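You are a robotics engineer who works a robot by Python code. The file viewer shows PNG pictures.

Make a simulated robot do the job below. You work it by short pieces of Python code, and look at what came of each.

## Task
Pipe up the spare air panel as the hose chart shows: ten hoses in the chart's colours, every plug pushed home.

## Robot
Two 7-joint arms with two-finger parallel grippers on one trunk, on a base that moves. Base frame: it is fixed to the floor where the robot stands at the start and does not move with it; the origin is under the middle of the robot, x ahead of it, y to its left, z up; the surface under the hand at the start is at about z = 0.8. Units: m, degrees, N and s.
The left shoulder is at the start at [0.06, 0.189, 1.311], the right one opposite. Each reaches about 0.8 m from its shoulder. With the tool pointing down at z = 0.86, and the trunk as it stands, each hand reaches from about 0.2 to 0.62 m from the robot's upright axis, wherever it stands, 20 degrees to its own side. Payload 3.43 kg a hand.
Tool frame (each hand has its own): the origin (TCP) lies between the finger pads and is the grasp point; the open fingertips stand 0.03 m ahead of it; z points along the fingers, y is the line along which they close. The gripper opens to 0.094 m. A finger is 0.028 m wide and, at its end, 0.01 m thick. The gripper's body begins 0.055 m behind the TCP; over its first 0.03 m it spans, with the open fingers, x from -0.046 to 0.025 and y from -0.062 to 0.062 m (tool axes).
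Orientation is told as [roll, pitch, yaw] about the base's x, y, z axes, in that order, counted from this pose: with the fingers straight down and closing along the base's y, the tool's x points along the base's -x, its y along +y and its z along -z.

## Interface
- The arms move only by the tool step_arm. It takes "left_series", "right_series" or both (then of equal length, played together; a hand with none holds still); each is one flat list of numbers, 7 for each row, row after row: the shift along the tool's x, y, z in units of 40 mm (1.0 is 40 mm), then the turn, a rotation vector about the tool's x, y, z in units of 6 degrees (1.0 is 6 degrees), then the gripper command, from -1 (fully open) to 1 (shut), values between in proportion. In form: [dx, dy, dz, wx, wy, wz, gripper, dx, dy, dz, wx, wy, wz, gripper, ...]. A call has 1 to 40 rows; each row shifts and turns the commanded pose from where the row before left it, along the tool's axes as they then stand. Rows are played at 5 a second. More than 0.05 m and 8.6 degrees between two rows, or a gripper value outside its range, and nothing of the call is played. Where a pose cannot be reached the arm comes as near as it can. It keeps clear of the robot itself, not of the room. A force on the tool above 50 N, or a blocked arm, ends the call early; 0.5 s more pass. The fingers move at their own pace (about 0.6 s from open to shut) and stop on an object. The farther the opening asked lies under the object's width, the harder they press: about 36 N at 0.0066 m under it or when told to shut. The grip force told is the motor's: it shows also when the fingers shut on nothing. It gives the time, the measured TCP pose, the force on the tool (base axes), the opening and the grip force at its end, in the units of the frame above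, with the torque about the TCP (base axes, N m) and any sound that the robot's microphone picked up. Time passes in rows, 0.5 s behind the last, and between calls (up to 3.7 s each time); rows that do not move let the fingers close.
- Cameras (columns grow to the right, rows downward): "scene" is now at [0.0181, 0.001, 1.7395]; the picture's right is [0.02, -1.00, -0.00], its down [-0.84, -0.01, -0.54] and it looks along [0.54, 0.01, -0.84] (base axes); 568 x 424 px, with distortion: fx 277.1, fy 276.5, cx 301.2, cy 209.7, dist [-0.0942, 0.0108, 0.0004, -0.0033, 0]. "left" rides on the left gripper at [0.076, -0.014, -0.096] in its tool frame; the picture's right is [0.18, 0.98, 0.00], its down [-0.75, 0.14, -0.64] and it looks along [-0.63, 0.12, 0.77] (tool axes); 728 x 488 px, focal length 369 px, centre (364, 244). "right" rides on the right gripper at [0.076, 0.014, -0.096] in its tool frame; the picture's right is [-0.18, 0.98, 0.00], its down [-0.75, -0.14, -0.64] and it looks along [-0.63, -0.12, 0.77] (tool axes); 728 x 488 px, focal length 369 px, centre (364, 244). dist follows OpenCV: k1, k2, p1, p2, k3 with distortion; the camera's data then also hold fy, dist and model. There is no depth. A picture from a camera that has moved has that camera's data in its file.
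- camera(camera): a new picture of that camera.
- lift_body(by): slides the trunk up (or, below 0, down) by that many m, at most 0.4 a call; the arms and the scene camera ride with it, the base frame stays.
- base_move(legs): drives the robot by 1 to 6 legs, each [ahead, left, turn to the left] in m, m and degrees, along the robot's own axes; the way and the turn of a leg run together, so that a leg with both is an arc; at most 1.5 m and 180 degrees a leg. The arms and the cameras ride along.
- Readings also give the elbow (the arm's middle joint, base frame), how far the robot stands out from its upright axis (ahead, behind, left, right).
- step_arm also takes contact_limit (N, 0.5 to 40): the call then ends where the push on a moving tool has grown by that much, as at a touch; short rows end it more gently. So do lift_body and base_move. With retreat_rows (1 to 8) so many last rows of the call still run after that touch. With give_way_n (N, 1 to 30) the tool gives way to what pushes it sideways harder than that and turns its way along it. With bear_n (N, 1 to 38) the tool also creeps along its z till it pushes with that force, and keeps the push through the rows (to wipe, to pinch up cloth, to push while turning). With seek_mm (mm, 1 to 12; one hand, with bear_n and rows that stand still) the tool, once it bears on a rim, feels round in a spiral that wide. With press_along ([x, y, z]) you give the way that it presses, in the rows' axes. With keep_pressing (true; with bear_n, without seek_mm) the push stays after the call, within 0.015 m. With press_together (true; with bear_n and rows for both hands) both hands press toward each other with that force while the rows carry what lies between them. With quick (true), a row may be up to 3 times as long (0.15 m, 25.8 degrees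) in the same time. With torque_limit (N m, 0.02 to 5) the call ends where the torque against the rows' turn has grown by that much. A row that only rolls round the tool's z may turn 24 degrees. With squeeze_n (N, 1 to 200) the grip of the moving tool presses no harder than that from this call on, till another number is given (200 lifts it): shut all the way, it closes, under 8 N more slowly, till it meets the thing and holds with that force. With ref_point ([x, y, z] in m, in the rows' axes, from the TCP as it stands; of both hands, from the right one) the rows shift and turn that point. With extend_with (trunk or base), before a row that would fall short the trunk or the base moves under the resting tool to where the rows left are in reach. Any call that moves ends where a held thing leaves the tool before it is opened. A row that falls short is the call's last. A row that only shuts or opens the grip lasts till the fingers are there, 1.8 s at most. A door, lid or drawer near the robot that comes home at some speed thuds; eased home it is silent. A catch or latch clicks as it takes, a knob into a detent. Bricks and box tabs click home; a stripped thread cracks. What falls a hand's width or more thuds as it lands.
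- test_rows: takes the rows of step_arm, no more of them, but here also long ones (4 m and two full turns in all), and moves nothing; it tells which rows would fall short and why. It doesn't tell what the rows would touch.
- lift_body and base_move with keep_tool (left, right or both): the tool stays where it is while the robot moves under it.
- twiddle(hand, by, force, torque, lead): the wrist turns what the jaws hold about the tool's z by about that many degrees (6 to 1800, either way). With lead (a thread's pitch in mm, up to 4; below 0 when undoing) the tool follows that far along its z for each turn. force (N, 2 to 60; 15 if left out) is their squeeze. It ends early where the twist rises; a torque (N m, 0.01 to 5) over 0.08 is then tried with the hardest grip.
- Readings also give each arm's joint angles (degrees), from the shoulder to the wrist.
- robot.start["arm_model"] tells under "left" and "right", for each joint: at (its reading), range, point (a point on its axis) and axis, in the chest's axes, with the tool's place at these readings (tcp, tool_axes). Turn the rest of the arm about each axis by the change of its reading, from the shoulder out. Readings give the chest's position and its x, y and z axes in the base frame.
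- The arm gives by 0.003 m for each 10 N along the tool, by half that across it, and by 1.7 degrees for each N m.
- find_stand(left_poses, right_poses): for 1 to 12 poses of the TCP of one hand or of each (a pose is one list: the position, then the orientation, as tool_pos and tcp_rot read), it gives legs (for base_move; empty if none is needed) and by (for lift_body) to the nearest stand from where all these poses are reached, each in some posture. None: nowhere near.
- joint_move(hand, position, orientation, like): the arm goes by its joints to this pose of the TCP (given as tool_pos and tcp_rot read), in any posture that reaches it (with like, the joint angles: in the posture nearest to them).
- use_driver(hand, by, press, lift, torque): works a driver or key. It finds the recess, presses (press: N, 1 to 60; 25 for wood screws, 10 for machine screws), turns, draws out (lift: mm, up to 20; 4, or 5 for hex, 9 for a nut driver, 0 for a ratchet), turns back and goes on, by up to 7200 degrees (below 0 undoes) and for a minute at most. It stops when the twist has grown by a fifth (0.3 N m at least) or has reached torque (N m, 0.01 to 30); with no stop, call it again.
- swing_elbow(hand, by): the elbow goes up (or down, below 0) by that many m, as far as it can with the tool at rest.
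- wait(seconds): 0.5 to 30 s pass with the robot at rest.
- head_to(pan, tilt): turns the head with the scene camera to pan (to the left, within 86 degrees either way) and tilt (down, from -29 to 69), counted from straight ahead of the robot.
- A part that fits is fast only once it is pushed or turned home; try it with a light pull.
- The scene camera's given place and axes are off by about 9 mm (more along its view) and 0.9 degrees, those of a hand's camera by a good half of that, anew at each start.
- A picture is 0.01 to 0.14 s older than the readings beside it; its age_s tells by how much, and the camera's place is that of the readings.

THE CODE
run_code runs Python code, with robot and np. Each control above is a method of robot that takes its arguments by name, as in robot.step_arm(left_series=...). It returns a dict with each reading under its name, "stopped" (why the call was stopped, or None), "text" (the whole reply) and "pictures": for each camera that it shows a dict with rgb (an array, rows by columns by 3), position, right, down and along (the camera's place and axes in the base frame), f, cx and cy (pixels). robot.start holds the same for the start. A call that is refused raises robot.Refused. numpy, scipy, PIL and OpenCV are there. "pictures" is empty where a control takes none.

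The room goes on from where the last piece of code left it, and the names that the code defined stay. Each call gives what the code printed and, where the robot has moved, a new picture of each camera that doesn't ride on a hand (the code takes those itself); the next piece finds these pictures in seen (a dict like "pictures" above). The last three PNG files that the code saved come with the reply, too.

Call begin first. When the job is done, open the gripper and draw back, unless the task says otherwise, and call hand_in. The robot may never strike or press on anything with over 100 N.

Request:
begin()

```text
The code runs in /workdir/runs/start0.
time: 0.0
left_tool_pos: [0.3911, 0.1363, 1.2617]
left_tcp_rot: [0.1, 0.0, 0.0]
left_force: [0.8, -0.2, 0.0]
left_wrist_torque: [-0.01, -0.03, -0.03]
left_width: 0.0941
left_gripper_force: 0.0
left_joint angles: [-8.9, 12.3, 0.6, 116.7, 0.0, 50.5, 8.9]
left_elbow: [0.1619, 0.1754, 1.6124]
right_tool_pos: [0.3019, -0.1788, 1.2896]
right_tcp_rot: [0.0, -0.1, 0.0]
right_force: [-0.7, 0.2, 0.2]
right_wrist_torque: [0.03, 0.0, 0.01]
right_width: 0.0938
right_gripper_force: 0.0
right_joint angles: [-2.5, -9.5, 7.0, 128.7, 0.0, 53.9, 2.5]
right_elbow: [0.0584, -0.1902, 1.6282]
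trunk travel left (down, up): [-0.883, 0.107]
robot x, y, heading: [0.0021, -0.0002, 0.1]
stands out: [0.437, 0.23, 0.264, 0.257]
chest position: [0.0002, -0.0005, 1.3105]
chest axes: [[1.0, 0.0, -0.0008], [0.0, 1.0, 0.0001], [0.0008, -0.0001, 1.0]]
head pan, tilt: [0.9, 57.2]
at 0 s; pictures: scene
```

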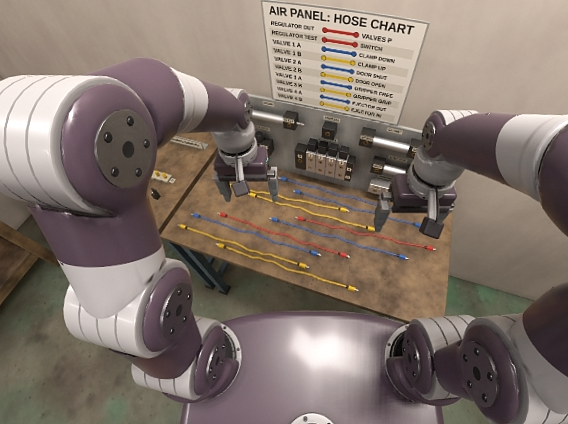

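```python
from PIL import Image
import json
print(robot.start.keys())
print(json.dumps(robot.start['arm_model'],default=str)[:3000])
def save(p,name,scale=1):
    im=Image.fromarray(p['rgb'])
    if scale!=1: im=im.resize((int(im.width*scale),int(im.height*scale)),Image.LANCZOS)
    im.save(name)
for c in ['left','right','scene']:
    r=robot.camera(camera=c)
    p=r['pictures'][c]
    print({k:v for k,v in p.items() if k!='rgb'})
    save(p,c+'.png',2 if c=='scene' else 1.5)
print(r['text'])
```

```text
dict_keys(['stopped', 'text', 'time', 'left_tool_pos', 'left_tcp_rot', 'left_force', 'left_wrist_torque', 'left_width', 'left_gripper_force', 'left_joint angles', 'left_elbow', 'right_tool_pos', 'right_tcp_rot', 'right_force', 'right_wrist_torque', 'right_width', 'right_gripper_force', 'right_joint angles', 'right_elbow', 'trunk travel left (down, up)', 'robot x, y, heading', 'stands out', 'chest position', 'chest axes', 'head pan, tilt', 'pictures', 'arm_model'])
{"left": {"at": [-8.93, 12.26, 0.56, 116.69, 0.0, 50.49, 8.92], "range": [[-129.0, 129.0], [-18.0, 155.0], [-26.0, 95.0], [2.0, 147.0], [-164.0, 164.0], [-115.0, 55.0], [-172.0, 172.0]], "point": [[0.0591, 0.189, -0.0996], [0.059, 0.189, 0.0004], [0.0922, 0.1838, 0.1556], [0.1602, 0.1731, 0.3028], [0.248, 0.1593, 0.2745], [0.3883, 0.1372, 0.1576], [0.3884, 0.1372, 0.0876]], "axis": [[-0.0008, 0.0001, 1.0], [0.1552, 0.9879, 0.0], [0.1552, 0.9879, 0.0], [0.1552, 0.9879, 0.0], [-0.7627, 0.1198, 0.6356], [0.1552, 0.9879, 0.0], [-0.0008, 0.0001, 1.0]], "slides": [false, false, false, false, false, false, false], "tcp": [0.3885, 0.1372, -0.0474], "tool_axes": [[-1.0, 0.0001, -0.0008], [0.0001, 1.0, -0.0001], [0.0008, -0.0001, -1.0]]}, "right": {"at": [-2.48, -9.5, 6.98, 128.66, 0.0, 53.86, 2.47], "range": [[-129.0,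 129.0], [-18.0, 155.0], [-26.0, 95.0], [2.0, 147.0], [-164.0, 164.0], [-115.0, 55.0], [-172.0, 172.0]], "point": [[0.0591, -0.1887, -0.0995], [0.059, -0.1887, 0.0005], [0.0327, -0.1898, 0.157], [0.0602, -0.1886, 0.3172], [0.1505, -0.1847, 0.2942], [0.299, -0.1783, 0.1858], [0.299, -0.1783, 0.1158]], "axis": [[0.0008, -0.0001, -1.0], [-0.0432, 0.9991, -0.0001], [-0.0432, 0.9991, -0.0001], [-0.0432, 0.9991, -0.0001], [0.8073, 0.0348, -0.5892], [-0.0432, 0.9991, -0.0002], [0.0007, -0.0002, -1.0]], "slides": [false, false, false, false, false, false, false], "tcp": [0.2991, -0.1783, -0.0192], "tool_axes": [[-1.0, -0.0001, -0.0007], [-0.0001, 1.0, -0.0002], [0.0007, -0.0002, -1.0]]}}
{'position': array([0.314 , 0.1223, 1.3584]), 'right': array([-1.833e-01,  9.830e-01,  2.000e-04]), 'down': array([0.7533, 0.1403, 0.6426]), 'along': array([ 0.6317,  0.118 , -0.7663]), 'f': 368.7, 'cx': 364.0, 'cy': 244.0, 'age_s': 0.052}
{'position': array([ 0.2251, -0.1652,  1.3865]), 'right': array([0.1846, 0.9828, 0.0014]), 'down': array([ 0.7542, -0.1426,  0.641 ]), 'along': array([ 0.6301, -0.1173, -0.7675]), 'f': 368.7, 'cx': 364.0, 'cy': 244.0, 'age_s': 0.023}
{'position': array([1.8100e-02, 1.0000e-03, 1.7395e+00]), 'right': array([ 1.600e-02, -9.999e-01, -1.000e-04]), 'down': array([-0.8407, -0.0134, -0.5413]), 'along': array([ 0.5413,  0.0088, -0.8408]), 'f': 277.1, 'cx': 301.2, 'cy': 209.7, 'fy': 276.5, 'dist': array([-0.0942,  0.0108,  0.0004, -0.0033,  0.    ]), 'model': 'radial', 'age_s': 0.029}
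taken
at 0 s; pictures: left.png, right.png, scene.png
```

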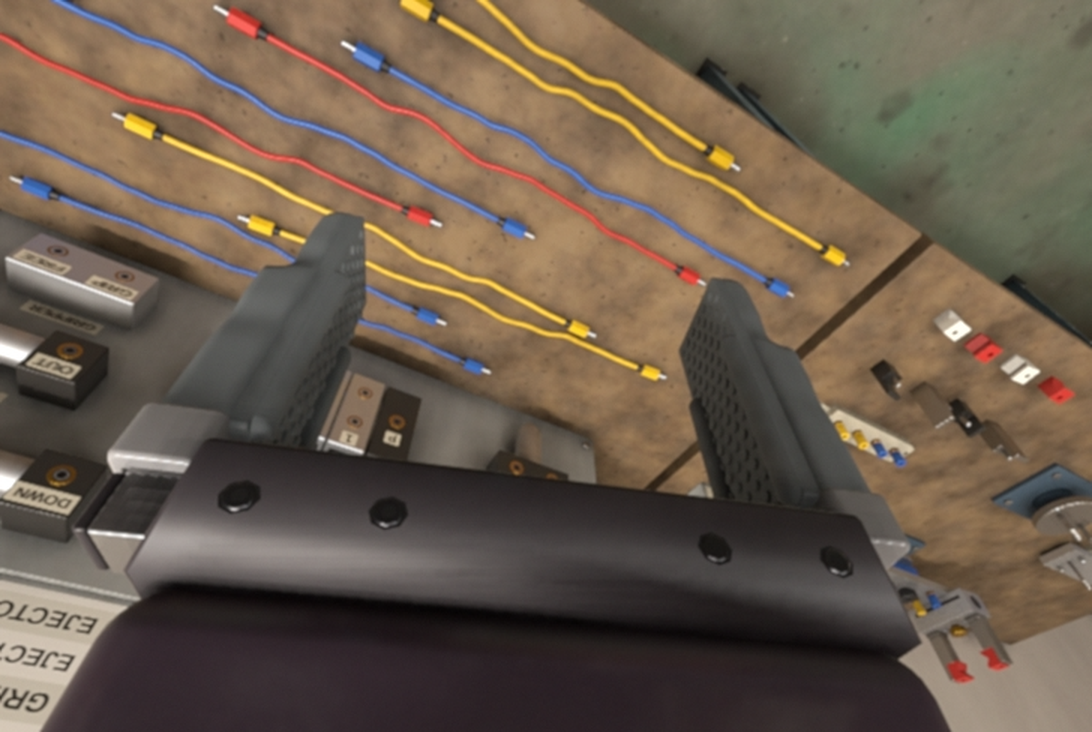

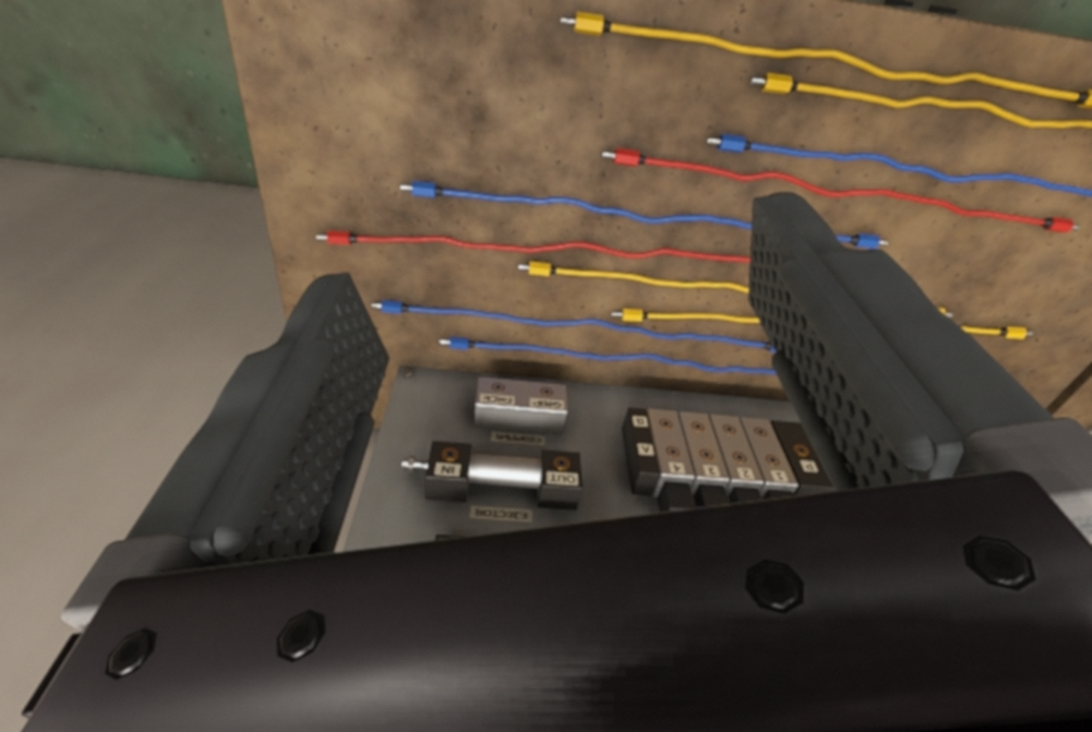

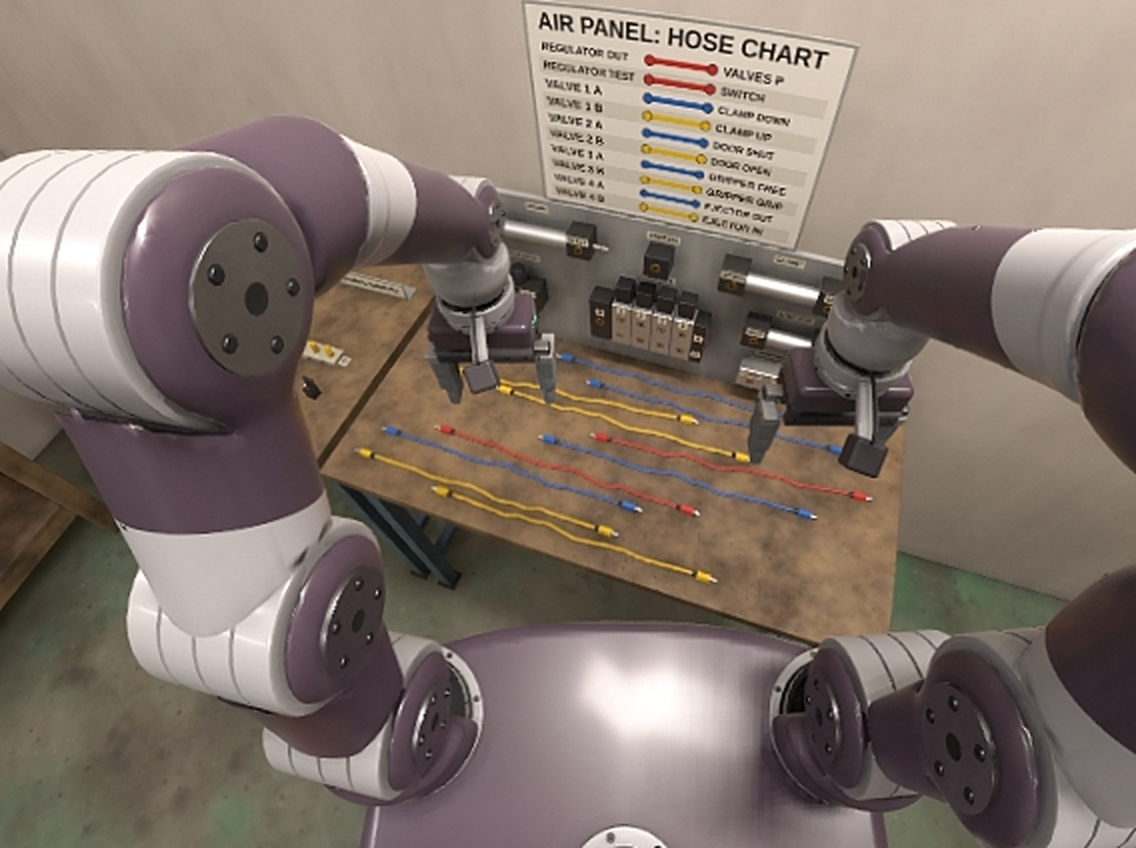

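```python
import time, cv2
lib = r'''
import numpy as np, cv2, time
from PIL import Image, ImageDraw
from scipy.spatial.transform import Rotation as Rot
R0=np.diag([-1.,1,-1])
def rpy2R(rpy): return Rot.from_euler('xyz',rpy,degrees=True).as_matrix()@R0
def R2rpy(R): return Rot.from_matrix(R@R0).as_euler('xyz',degrees=True)
def unit(v):
    v=np.array(v,float); return v/np.linalg.norm(v)
def ray(p,u,v):
    if 'dist' in p and p['dist'] is not None:
        K=np.array([[p['f'],0,p['cx']],[0,p.get('fy',p['f']),p['cy']],[0,0,1]])
        x,y=cv2.undistortPoints(np.array([[[u,v]]],float),K,np.array(p['dist'],float))[0,0]
    else:
        x=(u-p['cx'])/p['f']; y=(v-p['cy'])/p['f']
    d=np.array(p['along'])+x*np.array(p['right'])+y*np.array(p['down'])
    return np.array(p['position'],float),unit(d)
def proj(p,X):
    d=np.array(X,float)-p['position']
    c=np.array([d@p['right'],d@p['down'],d@p['along']])
    if 'dist' in p and p['dist'] is not None:
        K=np.array([[p['f'],0,p['cx']],[0,p.get('fy',p['f']),p['cy']],[0,0,1]])
        return cv2.projectPoints(c[None],np.zeros(3),np.zeros(3),K,np.array(p['dist'],float))[0][0,0]
    return np.array([p['cx']+p['f']*c[0]/c[2],p['cy']+p['f']*c[1]/c[2]])
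def onplane(p,u,v,P0,n):
    o,d=ray(p,u,v); n=np.array(n,float)
    return o+d*((np.array(P0,float)-o)@n)/(d@n)
def onz(p,u,v,z): return onplane(p,u,v,[0,0,z],[0,0,1])
def tri(obs):
    A=np.zeros((3,3));b=np.zeros(3);rs=[]
    for p,u,v in obs:
        o,d=ray(p,u,v);M=np.eye(3)-np.outer(d,d);A+=M;b+=M@o;rs.append((o,M))
    X=np.linalg.solve(A,b)
    return X,[float(np.linalg.norm(M@(X-o))) for o,M in rs]
def save(p,name,scale=1,crop=None,rot=False):
    im=Image.fromarray(p['rgb'] if isinstance(p,dict) else p)
    if crop: im=im.crop(crop)
    if scale!=1: im=im.resize((int(im.width*scale),int(im.height*scale)),Image.BICUBIC)
    if rot: im=im.rotate(180)
    im.save(name)
'''
open('lib1.py','w').write(lib); exec(lib)
np.set_printoptions(precision=4,suppress=True,linewidth=160)
S0=robot.camera(camera='scene')['pictures']['scene']
L0=robot.camera(camera='left')['pictures']['left']
Rr0=robot.camera(camera='right')['pictures']['right']
# plugs
print(tri([(S0,690/2,510/2),(L0,243/1.5,22/1.5),(Rr0,627/1.5,157/1.5)]))
print(tri([(S0,632/2,507/2),(L0,367/1.5,56/1.5),(Rr0,733/1.5,143/1.5)]))
print(tri([(S0,600/2,437/2),(L0,420/1.5,216/1.5)]))
for n,(u,v) in dict(fl=(322,475),fr=(888,660),br=(905,425),f1=(640,580)).items(): print(n,onz(S0,u/2,v/2,0.8))
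print('P',tri([(S0,600/2,320/2),(L0,397/1.5,422/1.5),(Rr0,802/1.5,451/1.5)]))
print('ej out',tri([(S0,755/2,339/2),(L0,69/1.5,350/1.5),(Rr0,562/1.5,463/1.5)]))
print('grip',tri([(L0,124/1.5,275/1.5),(Rr0,547/1.5,391/1.5)]))
print('free',tri([(L0,58/1.5,250/1.5),(Rr0,499/1.5,387/1.5)]))
```

```text
(array([ 0.4377, -0.132 ,  0.7957]), [0.023340917090734603, 0.009456136282904511, 0.01457327590594783])
(array([ 0.4388, -0.0244,  0.8099]), [0.024074117714838812, 0.012433493490324594, 0.012435057940482636])
(array([0.6561, 0.0171, 0.6742]), [0.0007932522316398965, 0.0007932522316396047])
fl [0.4863 0.5499 0.8   ]
fr [ 0.1614 -0.4655  0.8   ]
br [ 0.6193 -0.6171  0.8   ]
f1 [ 0.2965 -0.059   0.8   ]
P (array([0.7554, 0.0332, 0.9531]), [0.016100742606669344, 0.012248385803791272, 0.006929207677077289])
ej out (array([ 0.6945, -0.2481,  0.9759]), [0.02022821524728933, 0.009366382696242943, 0.014672762624920047])
grip (array([ 0.6839, -0.2491,  0.8689]), [0.005279701818069211, 0.005279701818069131])
free (array([ 0.6677, -0.3074,  0.8663]), [0.005712962593527066, 0.005712962593527222])
at 0 s; pictures: none, as the robot has not moved
```

```python
r=robot.head_to(pan=-50,tilt=69); p=robot.camera(camera='scene')['pictures']['scene']; save(p,'a.png',1.6)
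r=robot.head_to(pan=55,tilt=69); p=robot.camera(camera='scene')['pictures']['scene']; save(p,'b.png',1.6)
r=robot.head_to(pan=-15,tilt=38); p=robot.camera(camera='scene')['pictures']['scene']; save(p,'c.png',2)
print(r['text'])
```

```text
time: 5.6
left_tool_pos: [0.3911, 0.1362, 1.262]
left_tcp_rot: [0.1, 0.1, 0.0]
left_force: [0.2, 0.4, 0.2]
left_wrist_torque: [0.01, 0.01, 0.01]
left_width: 0.0941
left_gripper_force: 0.0
left_joint angles: [-9.0, 12.3, 0.5, 116.6, 0.0, 50.6, 8.9]
left_elbow: [0.1619, 0.1754, 1.6124]
right_tool_pos: [0.3019, -0.179, 1.2899]
right_tcp_rot: [0.0, 0.0, 0.0]
right_force: [-0.3, 0.7, -0.2]
right_wrist_torque: [-0.02, 0.02, -0.04]
right_width: 0.0938
right_gripper_force: 0.0
right_joint angles: [-2.4, -9.5, 6.9, 128.6, 0.0, 54.0, 2.4]
right_elbow: [0.0584, -0.1902, 1.6282]
trunk travel left (down, up): [-0.883, 0.107]
robot x, y, heading: [0.0021, -0.0002, 0.1]
stands out: [0.437, 0.23, 0.264, 0.257]
chest position: [0.0002, -0.0005, 1.3105]
chest axes: [[1.0, 0.0, -0.0008], [0.0, 1.0, 0.0001], [0.0008, -0.0001, 1.0]]
head pan, tilt: [-14.9, 38.0]
at 6 s; pictures: scene, a.png, b.png, c.png
```

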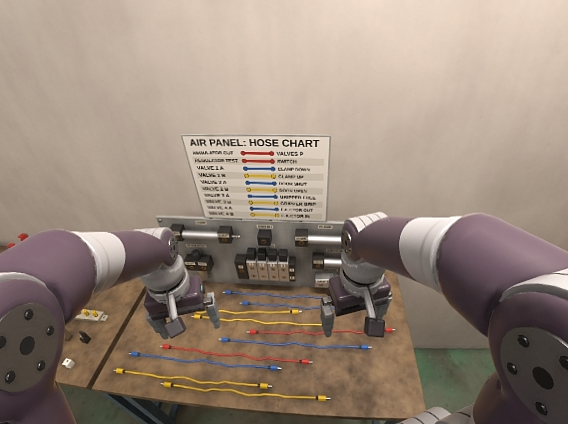

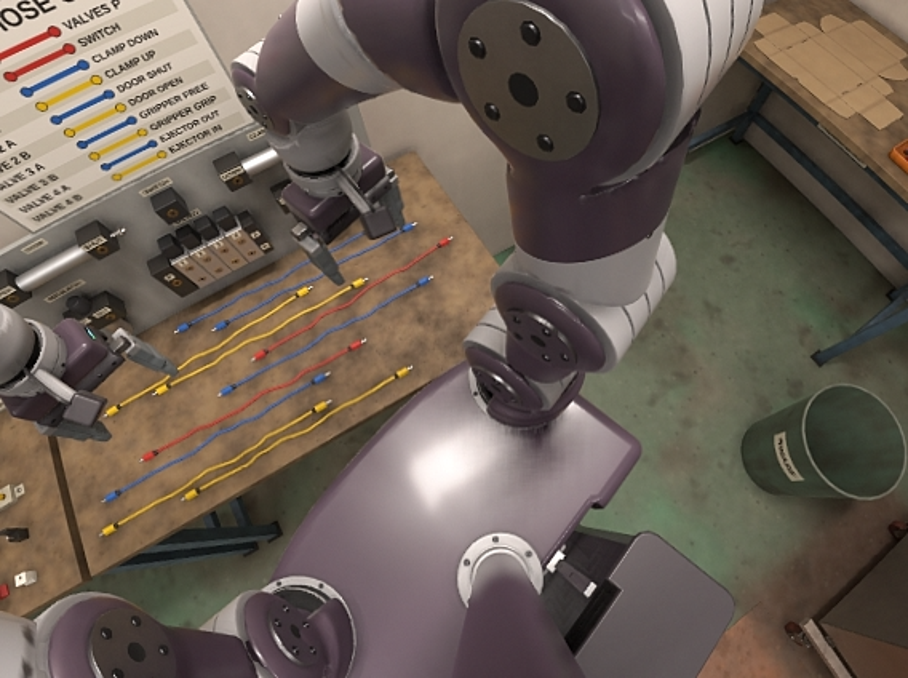

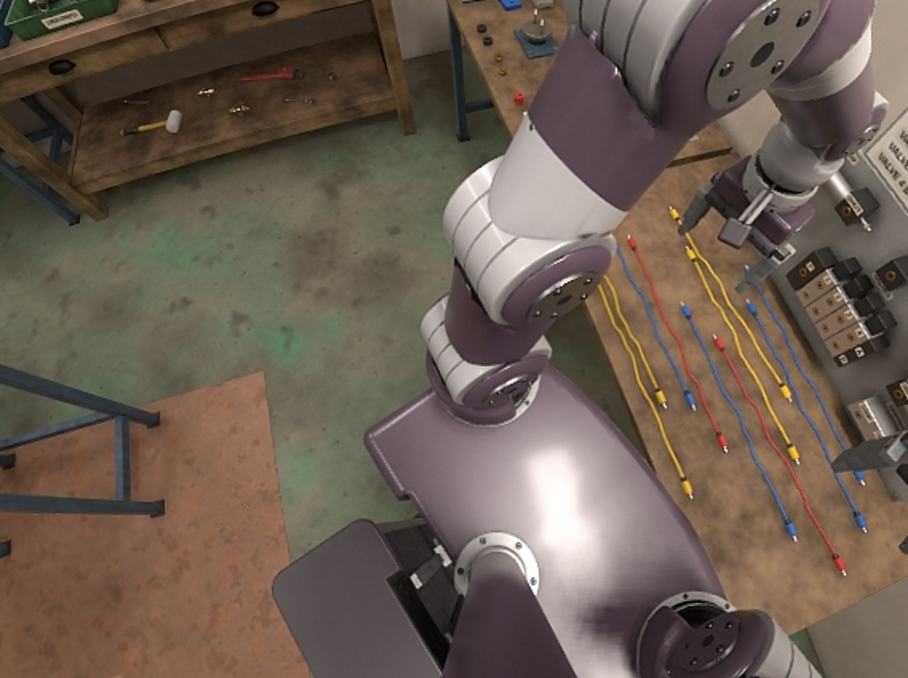

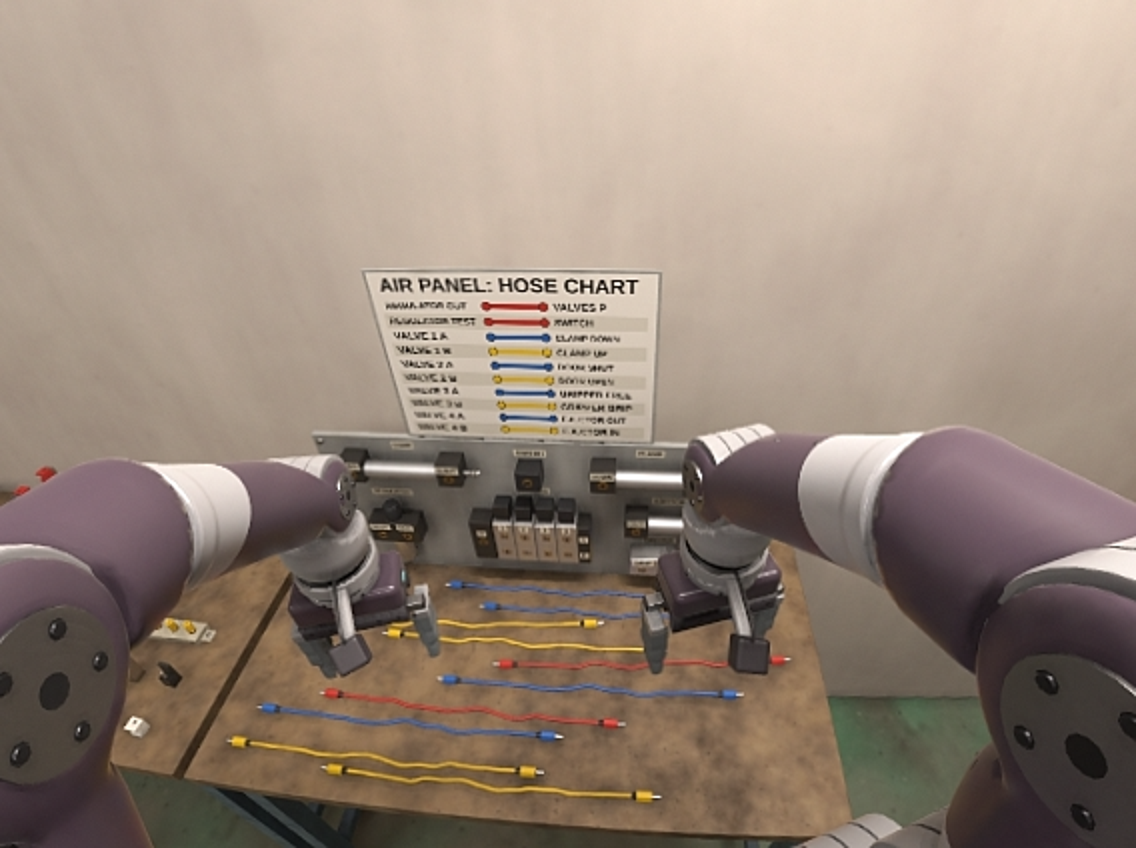

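```python
lib2 = r'''
ST={}
GR={'left':-1.0,'right':-1.0}
def upd(r):
    for k,v in r.items():
        if k not in('pictures',): ST[k]=v
    return r
def pose(h): return np.array(ST[h+'_tool_pos'],float), rpy2R(ST[h+'_tcp_rot'])
def w2g(w): return float(np.clip(1-2*w/0.094,-1,1))
def seg_n(p0,Ra,p1,Rb,step,astep):
    ang=np.degrees(np.linalg.norm(Rot.from_matrix(Ra.T@Rb).as_rotvec()))
    return int(max(1,np.ceil(np.linalg.norm(p1-p0)/step-1e-6),np.ceil(ang/astep-1e-6)))
def interp(p0,Ra,p1,Rb,n):
    rv=Rot.from_matrix(Ra.T@Rb).as_rotvec()
    return [(p0+(p1-p0)*i/n,Ra@Rot.from_rotvec(rv*i/n).as_matrix()) for i in range(1,n+1)]
def rows_of(p0,Ra,poses,g):
    out=[]
    for i,(p,R) in enumerate(poses):
        d=Ra.T@(p-p0)/0.04; w=np.degrees(Rot.from_matrix(Ra.T@R).as_rotvec())/6
        out.append([*map(float,d),*map(float,w),float(g[i] if hasattr(g,'__len__') else g)]); p0,Ra=p,R
    return out
def flat(rows): return [x for r in rows for x in r]
def plan(tg,step=0.03,astep=7):
    # tg: {hand:[(p,R),...]} same number of waypoints
    cur={h:pose(h) for h in tg}; out={h:[] for h in tg}
    for k in range(len(next(iter(tg.values())))):
        n=max(seg_n(*cur[h],np.array(tg[h][k][0],float),tg[h][k][1],step,astep) for h in tg)
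        for h in tg:
            t=(np.array(tg[h][k][0],float),tg[h][k][1])
            out[h]+=interp(*cur[h],*t,n); cur[h]=t
    return {h:rows_of(*pose(h),out[h],GR[h]) for h in tg}
def test(tg,step=0.045,astep=8):
    rows=plan(tg,step,astep)
    n=len(next(iter(rows.values())))
    while n>40:
        step*=1.3;astep*=1.3;rows=plan(tg,step,astep);n=len(next(iter(rows.values())))
    return robot.test_rows(**{h+'_series':flat(rows[h]) for h in rows})['text']
def go(tg,step=0.03,astep=7,**kw):
    rows=plan(tg,step,astep); n=len(next(iter(rows.values())))
    for i in range(0,n,40):
        r=upd(robot.step_arm(**{h+'_series':flat(rows[h][i:i+40]) for h in rows},**kw))
        if r['stopped']:
            print('STOPPED:',r['stopped']); break
    return r
def err(h,p,R):
    a,b=pose(h); return np.array(p)-a, np.degrees(Rot.from_matrix(R@b.T).as_rotvec())
def grip(d,n=1,**kw):
    for h in d: GR[h]=d[h]
    return upd(robot.step_arm(**{h+'_series':[0,0,0,0,0,0,GR[h]]*n for h in d},**kw))
PICS=[]
def cam(c):
    r=robot.camera(camera=c); p=dict(r['pictures'][c]); p['cam']=c
    if c!='scene': p['tp'],p['tR']=pose(c); p['w']=ST[c+'_width']; p['j']=ST[c+'_joint angles']
    p['id']=len(PICS); PICS.append(p); return p
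'''
open('lib2.py','w').write(lib2); exec(lib2)
r=upd(robot.base_move(legs=[[0,0,-17.7],[0,0.15,0]]))
print(r['text'])
r=upd(robot.head_to(pan=0,tilt=45))
```

```text
time: 8.5
left_tool_pos: [0.4593, 0.156, 1.2616]
left_tcp_rot: [-0.1, 0.2, -17.5]
left_force: [-0.4, 0.4, 0.2]
left_wrist_torque: [0.01, -0.03, 0.04]
left_width: 0.0941
left_gripper_force: 0.1
left_joint angles: [-8.9, 12.3, 0.5, 116.6, 0.0, 50.6, 8.9]
left_elbow: [0.2501, 0.2583, 1.6125]
right_tool_pos: [0.278, -0.116, 1.2914]
right_tcp_rot: [0.0, 0.1, -17.6]
right_force: [0.6, 0.7, -0.2]
right_wrist_torque: [-0.04, 0.0, -0.01]
right_width: 0.0938
right_gripper_force: 0.0
right_joint angles: [-2.5, -9.5, 6.9, 128.6, 0.0, 54.0, 2.5]
right_elbow: [0.0455, -0.0573, 1.6274]
trunk travel left (down, up): [-0.883, 0.107]
robot x, y, heading: [0.0446, 0.146, -17.7]
stands out: [0.437, 0.264, 0.265, 0.256]
chest position: [0.0468, 0.1447, 1.3103]
chest axes: [[0.9533, -0.302, -0.0008], [0.302, 0.9533, -0.0012], [0.0011, 0.0009, 1.0]]
head pan, tilt: [-14.9, 38.0]
at 10 s; pictures: scene
```

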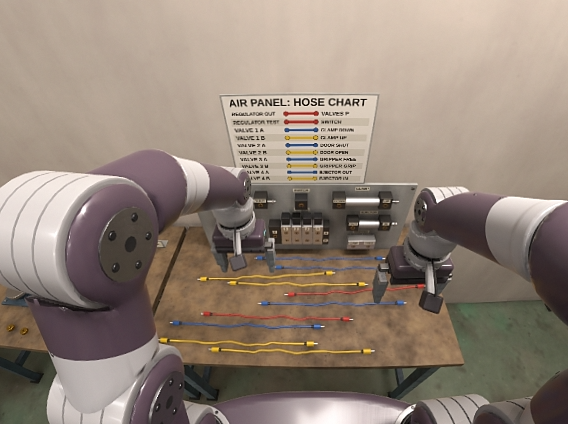

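```python
lib3=r'''
YAW=-17.7
def Rz(a): return Rot.from_euler('z',a,degrees=True).as_matrix()
def Ry(a): return Rot.from_euler('y',a,degrees=True).as_matrix()
def Rx(a): return Rot.from_euler('x',a,degrees=True).as_matrix()
def W(a,l=None,z=None):
    v=np.array(a,float) if l is None else np.array([a,l,z],float)
    return Rz(YAW)@v
def Wi(X): return Rz(-YAW)@np.array(X,float)
def RW(yaw=0,tilt=0,roll=0): return Rz(YAW+yaw)@Rx(roll)@Ry(-tilt)@R0
def show(*hs):
    for h in hs or ('left','right'):
        p,R=pose(h); e=Rot.from_matrix(Rz(-YAW)@R@R0).as_euler('xyz',degrees=True)
        print(h,'W',Wi(p),'rpy',e.round(1),'F',Wi(ST[h+'_force']).round(1),'w',ST[h+'_width'],'gf',ST[h+'_gripper_force'],'j',ST[h+'_joint angles'])
'''
open('lib3.py','w').write(lib3); exec(lib3)
show()
tg={'left':[(W(0.50,0.28,1.30),RW(0,50))],'right':[(W(0.50,0.02,1.30),RW(0,50))]}
print(test(tg))
go(tg); show()
pl=cam('left');pr=cam('right')
save(pl,'a.png',1.6,rot=True);save(pr,'b.png',1.6,rot=True)
```

```text
left W [0.3898 0.2876 1.2621] rpy [0.  0.2 0.2] F [ 0.1  0.3 -0.1] w 0.0941 gf 0.1 j [-9.0, 12.3, 0.5, 116.6, 0.0, 50.6, 9.0]
right W [ 0.3019 -0.0275  1.2909] rpy [0.1 0.1 0.1] F [-0.9 -0.7 -0.6] w 0.0938 gf 0.1 j [-2.4, -9.5, 6.9, 128.6, 0.0, 54.0, 2.4]
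every row is in reach
left W [0.4981 0.282  1.3006] rpy [ -0.1 -50.1  -0. ] F [-0.5 -0.3  0. ] w 0.0941 gf 0.0 j [-11.8, -15.7, 42.5, 104.3, -93.7, 9.0, 101.4]
right W [0.4975 0.02   1.2999] rpy [ -0.1 -49.9  -0.1] F [-0.6  0.   0.8] w 0.0938 gf 0.0 j [-11.8, -16.8, 44.1, 103.0, -87.8, 9.3, 95.5]
at 13 s; pictures: scene, a.png, b.png
```

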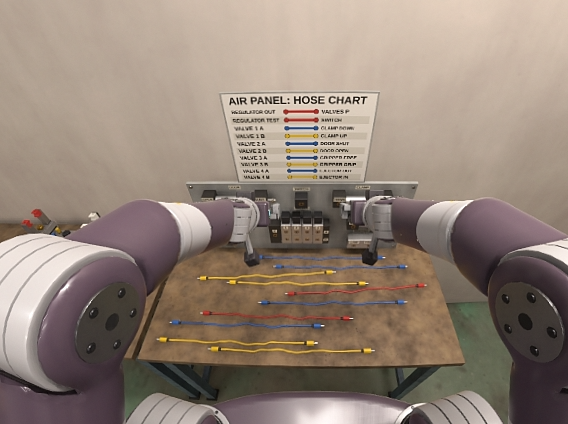

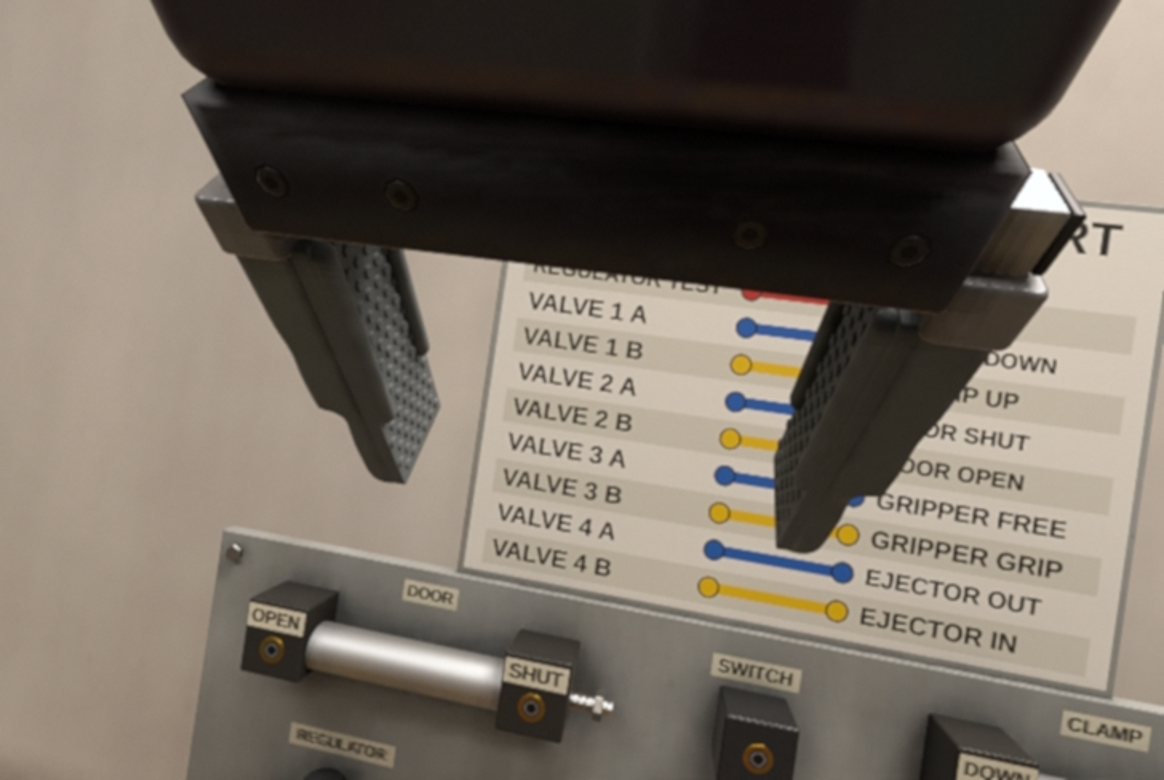

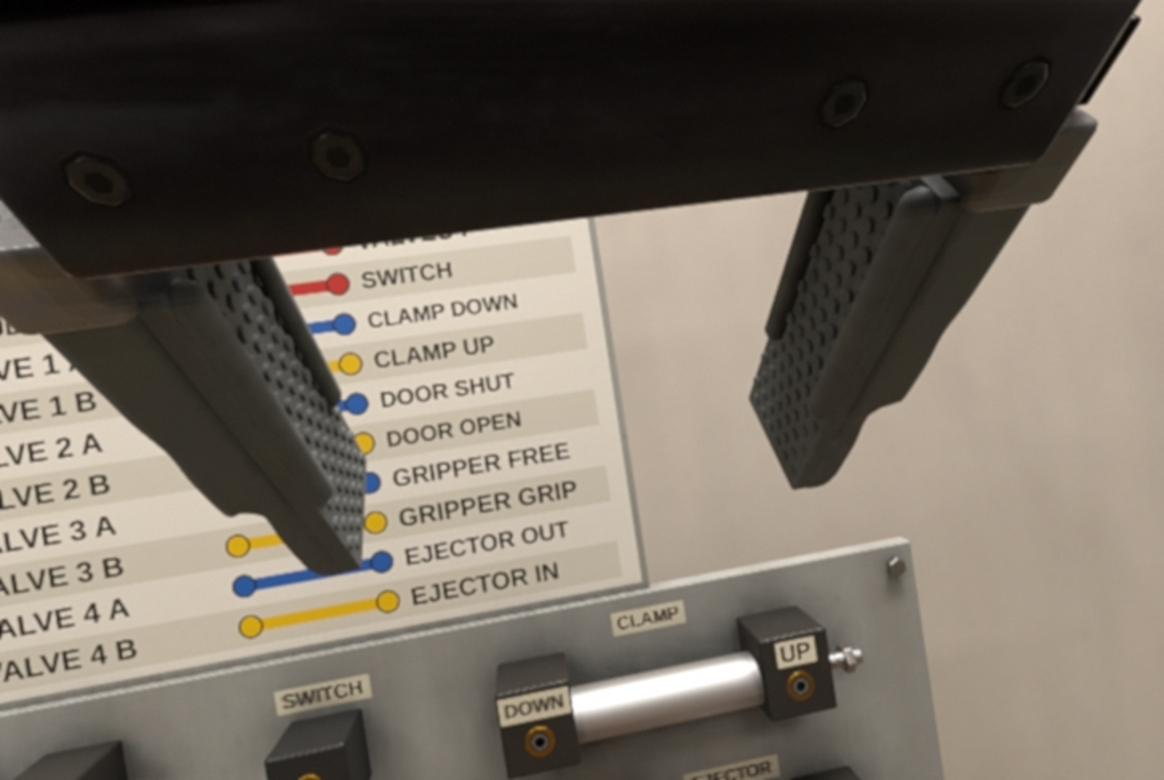

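```python
S1=cam('scene')
save(S1,'c.png',3,crop=(120,170,480,380))
go({'left':[(W(0.46,0.33,1.28),RW(0,30))],'right':[(W(0.46,-0.02,1.28),RW(0,30))]}); show()
r=upd(robot.lift_body(by=-0.17)); show(); print(ST['chest position'],ST['stands out'])
pl=cam('left');pr=cam('right')
save(pl,'a.png',1.6,rot=True);save(pr,'b.png',1.6,rot=True)
```

```text
left W [0.4619 0.3304 1.2803] rpy [ -0.2 -30.1   0.4] F [0.8 0.4 0.5] w 0.0941 gf 0.2 j [-1.7, 13.5, -12.1, 131.6, -2.6, 16.7, 4.3]
right W [ 0.4621 -0.0189  1.2785] rpy [ -0.1 -30.2   0.3] F [ 0.2  0.3 -0.3] w 0.0938 gf 0.1 j [-3.3, 12.8, -10.6, 130.9, -5.5, 16.9, 7.9]
left W [0.4619 0.3299 1.1108] rpy [ -0.1 -30.1   0.4] F [0.4 0.8 0.8] w 0.0941 gf 0.2 j [-1.7, 13.7, -12.4, 131.8, -3.0, 16.6, 4.6]
right W [ 0.462  -0.0217  1.1094] rpy [ -0.1 -30.2   0.3] F [-0.1  0.1 -0.1] w 0.0938 gf 0.0 j [-3.4, 12.2, -9.0, 130.0, -5.9, 16.8, 8.4]
[0.0464, 0.1429, 1.1354] [0.489, 0.264, 0.257, 0.258]
at 16 s; pictures: scene, c.png, a.png, b.png
```

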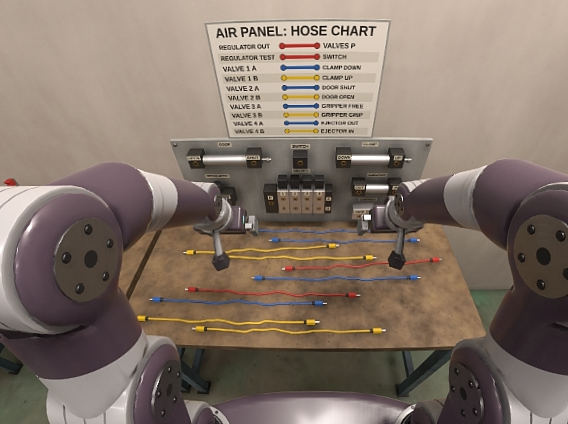

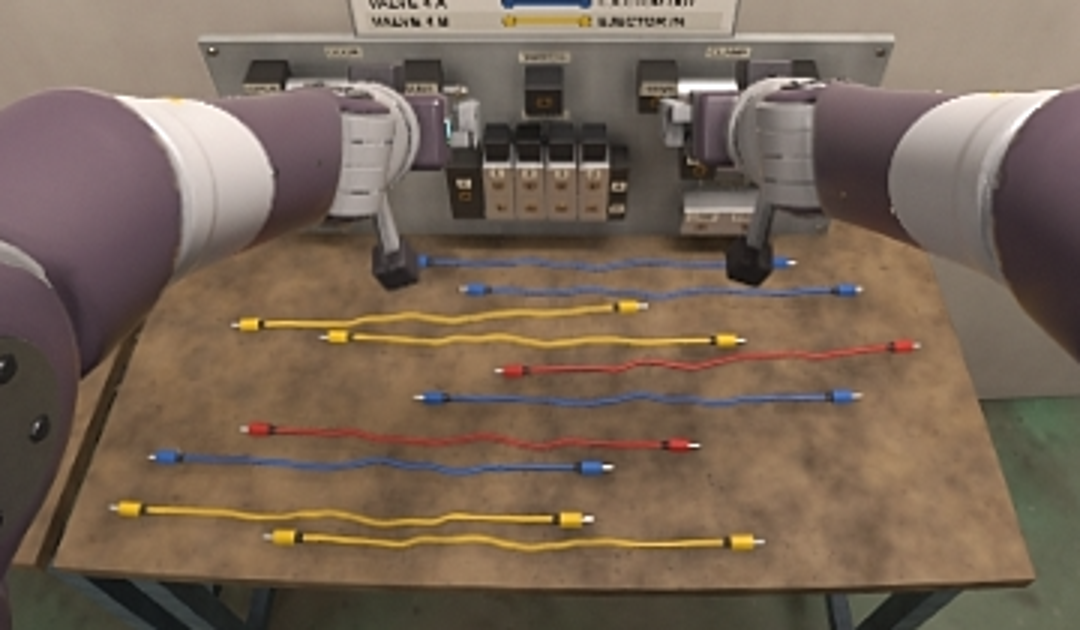

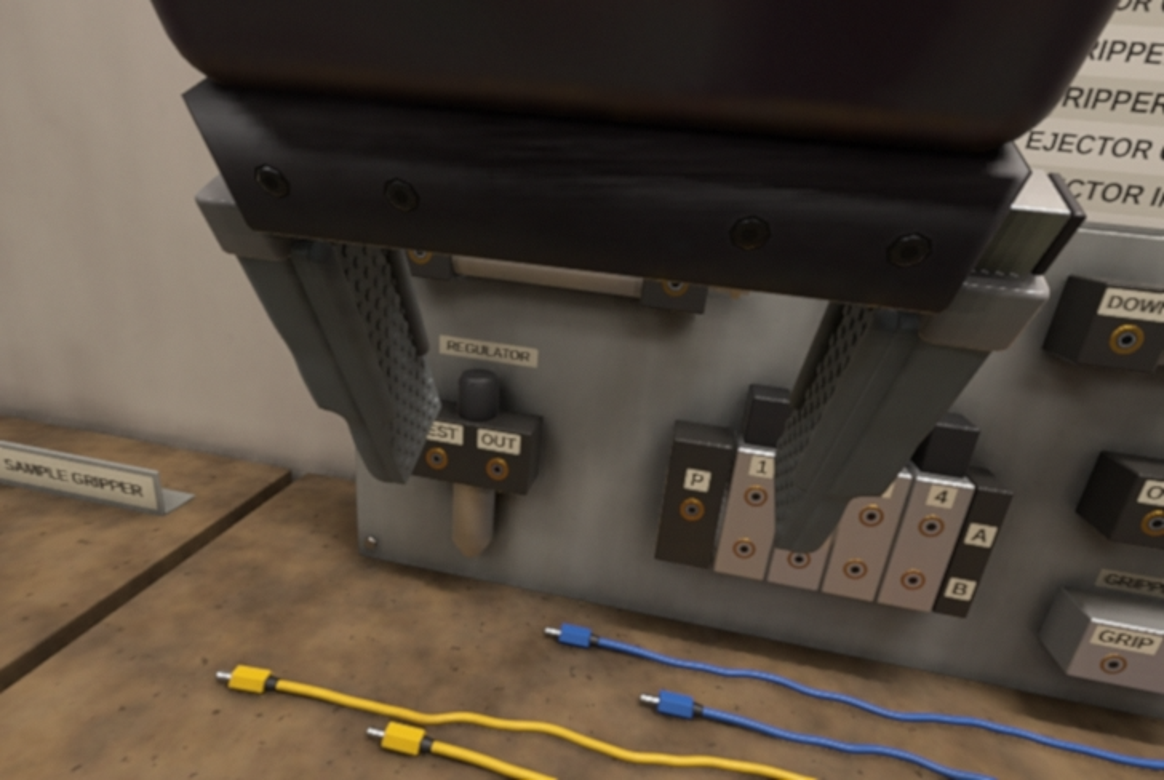

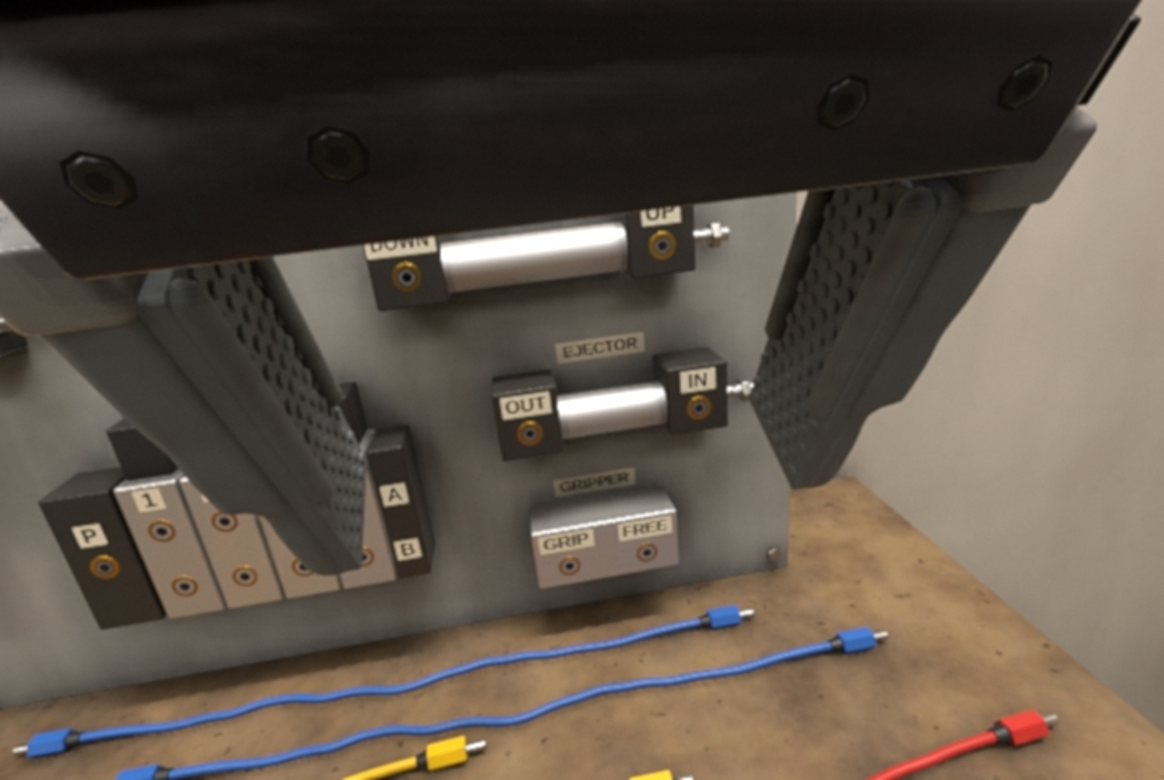

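```python
CAL=[pl['id'],pr['id']]
views=[((0.55,0.42,1.12,0,30,0),(0.55,0.15,1.03,0,30,0)),
       ((0.58,0.38,1.00,0,30,0),(0.58,0.10,0.98,10,30,0)),
       ((0.56,0.28,1.00,-15,25,0),(0.58,-0.08,1.00,0,30,0)),
       ((0.56,0.18,1.03,0,30,0),(0.56,-0.14,1.12,10,30,0)),
       ((0.58,0.20,1.15,-10,20,15),(0.56,-0.08,1.15,-15,20,-15))]
for a,b in views:
    tg={'left':[(W(*a[:3]),RW(*a[3:]))],'right':[(W(*b[:3]),RW(*b[3:]))]}
    t=test(tg); print(t)
    if 'every row is in reach' not in t: continue
    go(tg); upd(robot.wait(seconds=0.5)); show()
    CAL+= [cam('left')['id'],cam('right')['id']]
def sheet(ids,name,cols=2,s=1.0):
    ims=[Image.fromarray(PICS[i]['rgb']).rotate(180 if PICS[i]['cam']!='scene' else 0) for i in ids]
    w,h=int(728*s),int(488*s); sh=Image.new('RGB',(w*cols,h*((len(ims)+cols-1)//cols)))
    for k,im in enumerate(ims): sh.paste(im.resize((w,h)),((k%cols)*w,(k//cols)*h))
    sh.save(name)
sheet(CAL[2:6],'a.png');sheet(CAL[6:],'b.png')
```

```text
every row is in reach
left W [0.5531 0.4204 1.118 ] rpy [  0.2 -30.   -0.4] F [-0.4  0.5  0.1] w 0.0941 gf 0.1 j [11.4, 29.1, -14.2, 108.8, 12.5, 27.2, -21.6]
right W [0.5503 0.1517 1.0292] rpy [  0.1 -29.9   0.1] F [ 0.4  0.  -0.1] w 0.0938 gf 0.1 j [-26.0, 38.0, -5.0, 101.9, -36.3, 21.5, 57.3]
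every row is in reach
left W [0.5784 0.3795 0.9991] rpy [  0.3 -30.   -0.4] F [ 0.   0.5 -0.1] w 0.0941 gf 0.0 j [5.4, 40.4, -6.6, 107.8, 17.9, 8.8, -22.9]
right W [0.5796 0.0994 0.9793] rpy [ -0.3 -30.2   9.7] F [ 0.3 -0.9  0.9] w 0.0938 gf 0.1 j [-16.2, 43.8, -4.1, 102.3, -24.0, 8.7, 29.5]
every row is in reach
left W [0.5589 0.2782 1.0041] rpy [ -0.3 -25.1 -14.6] F [-0.4  0.4  0.8] w 0.0941 gf 0.1 j [-5.2, 38.8, -6.3, 107.2, 15.7, 16.2, -23.8]
right W [ 0.5813 -0.0786  1.0017] rpy [  0.  -29.7   0.2] F [ 0.3 -0.4  0.1] w 0.0938 gf 0.1 j [5.7, 39.3, -3.9, 105.3, 17.0, 10.0, -21.8]
every row is in reach
left W [0.5604 0.1793 1.0266] rpy [ -0.  -29.8  -0.2] F [0.1 0.4 0.9] w 0.0941 gf 0.1 j [-21.9, 38.3, -5.6, 102.8, -33.7, 19.6, 51.3]
right W [ 0.5598 -0.1429  1.1191] rpy [  0.2 -30.1   9.9] F [ 0.3  0.3 -0.2] w 0.0938 gf 0.1 j [17.2, 29.1, -8.4, 101.1, 24.8, 33.3, -44.9]
left hand would fall short: row 4 (row 4: joint 6 at its end (1 is at the shoulder); short by 0.008 m and 1.0 degrees; another posture of the arm reaches the last pose; with extend_with the robot looks for a place from which the rows are in reach)
at 27 s; pictures: scene, a.png, b.png
```

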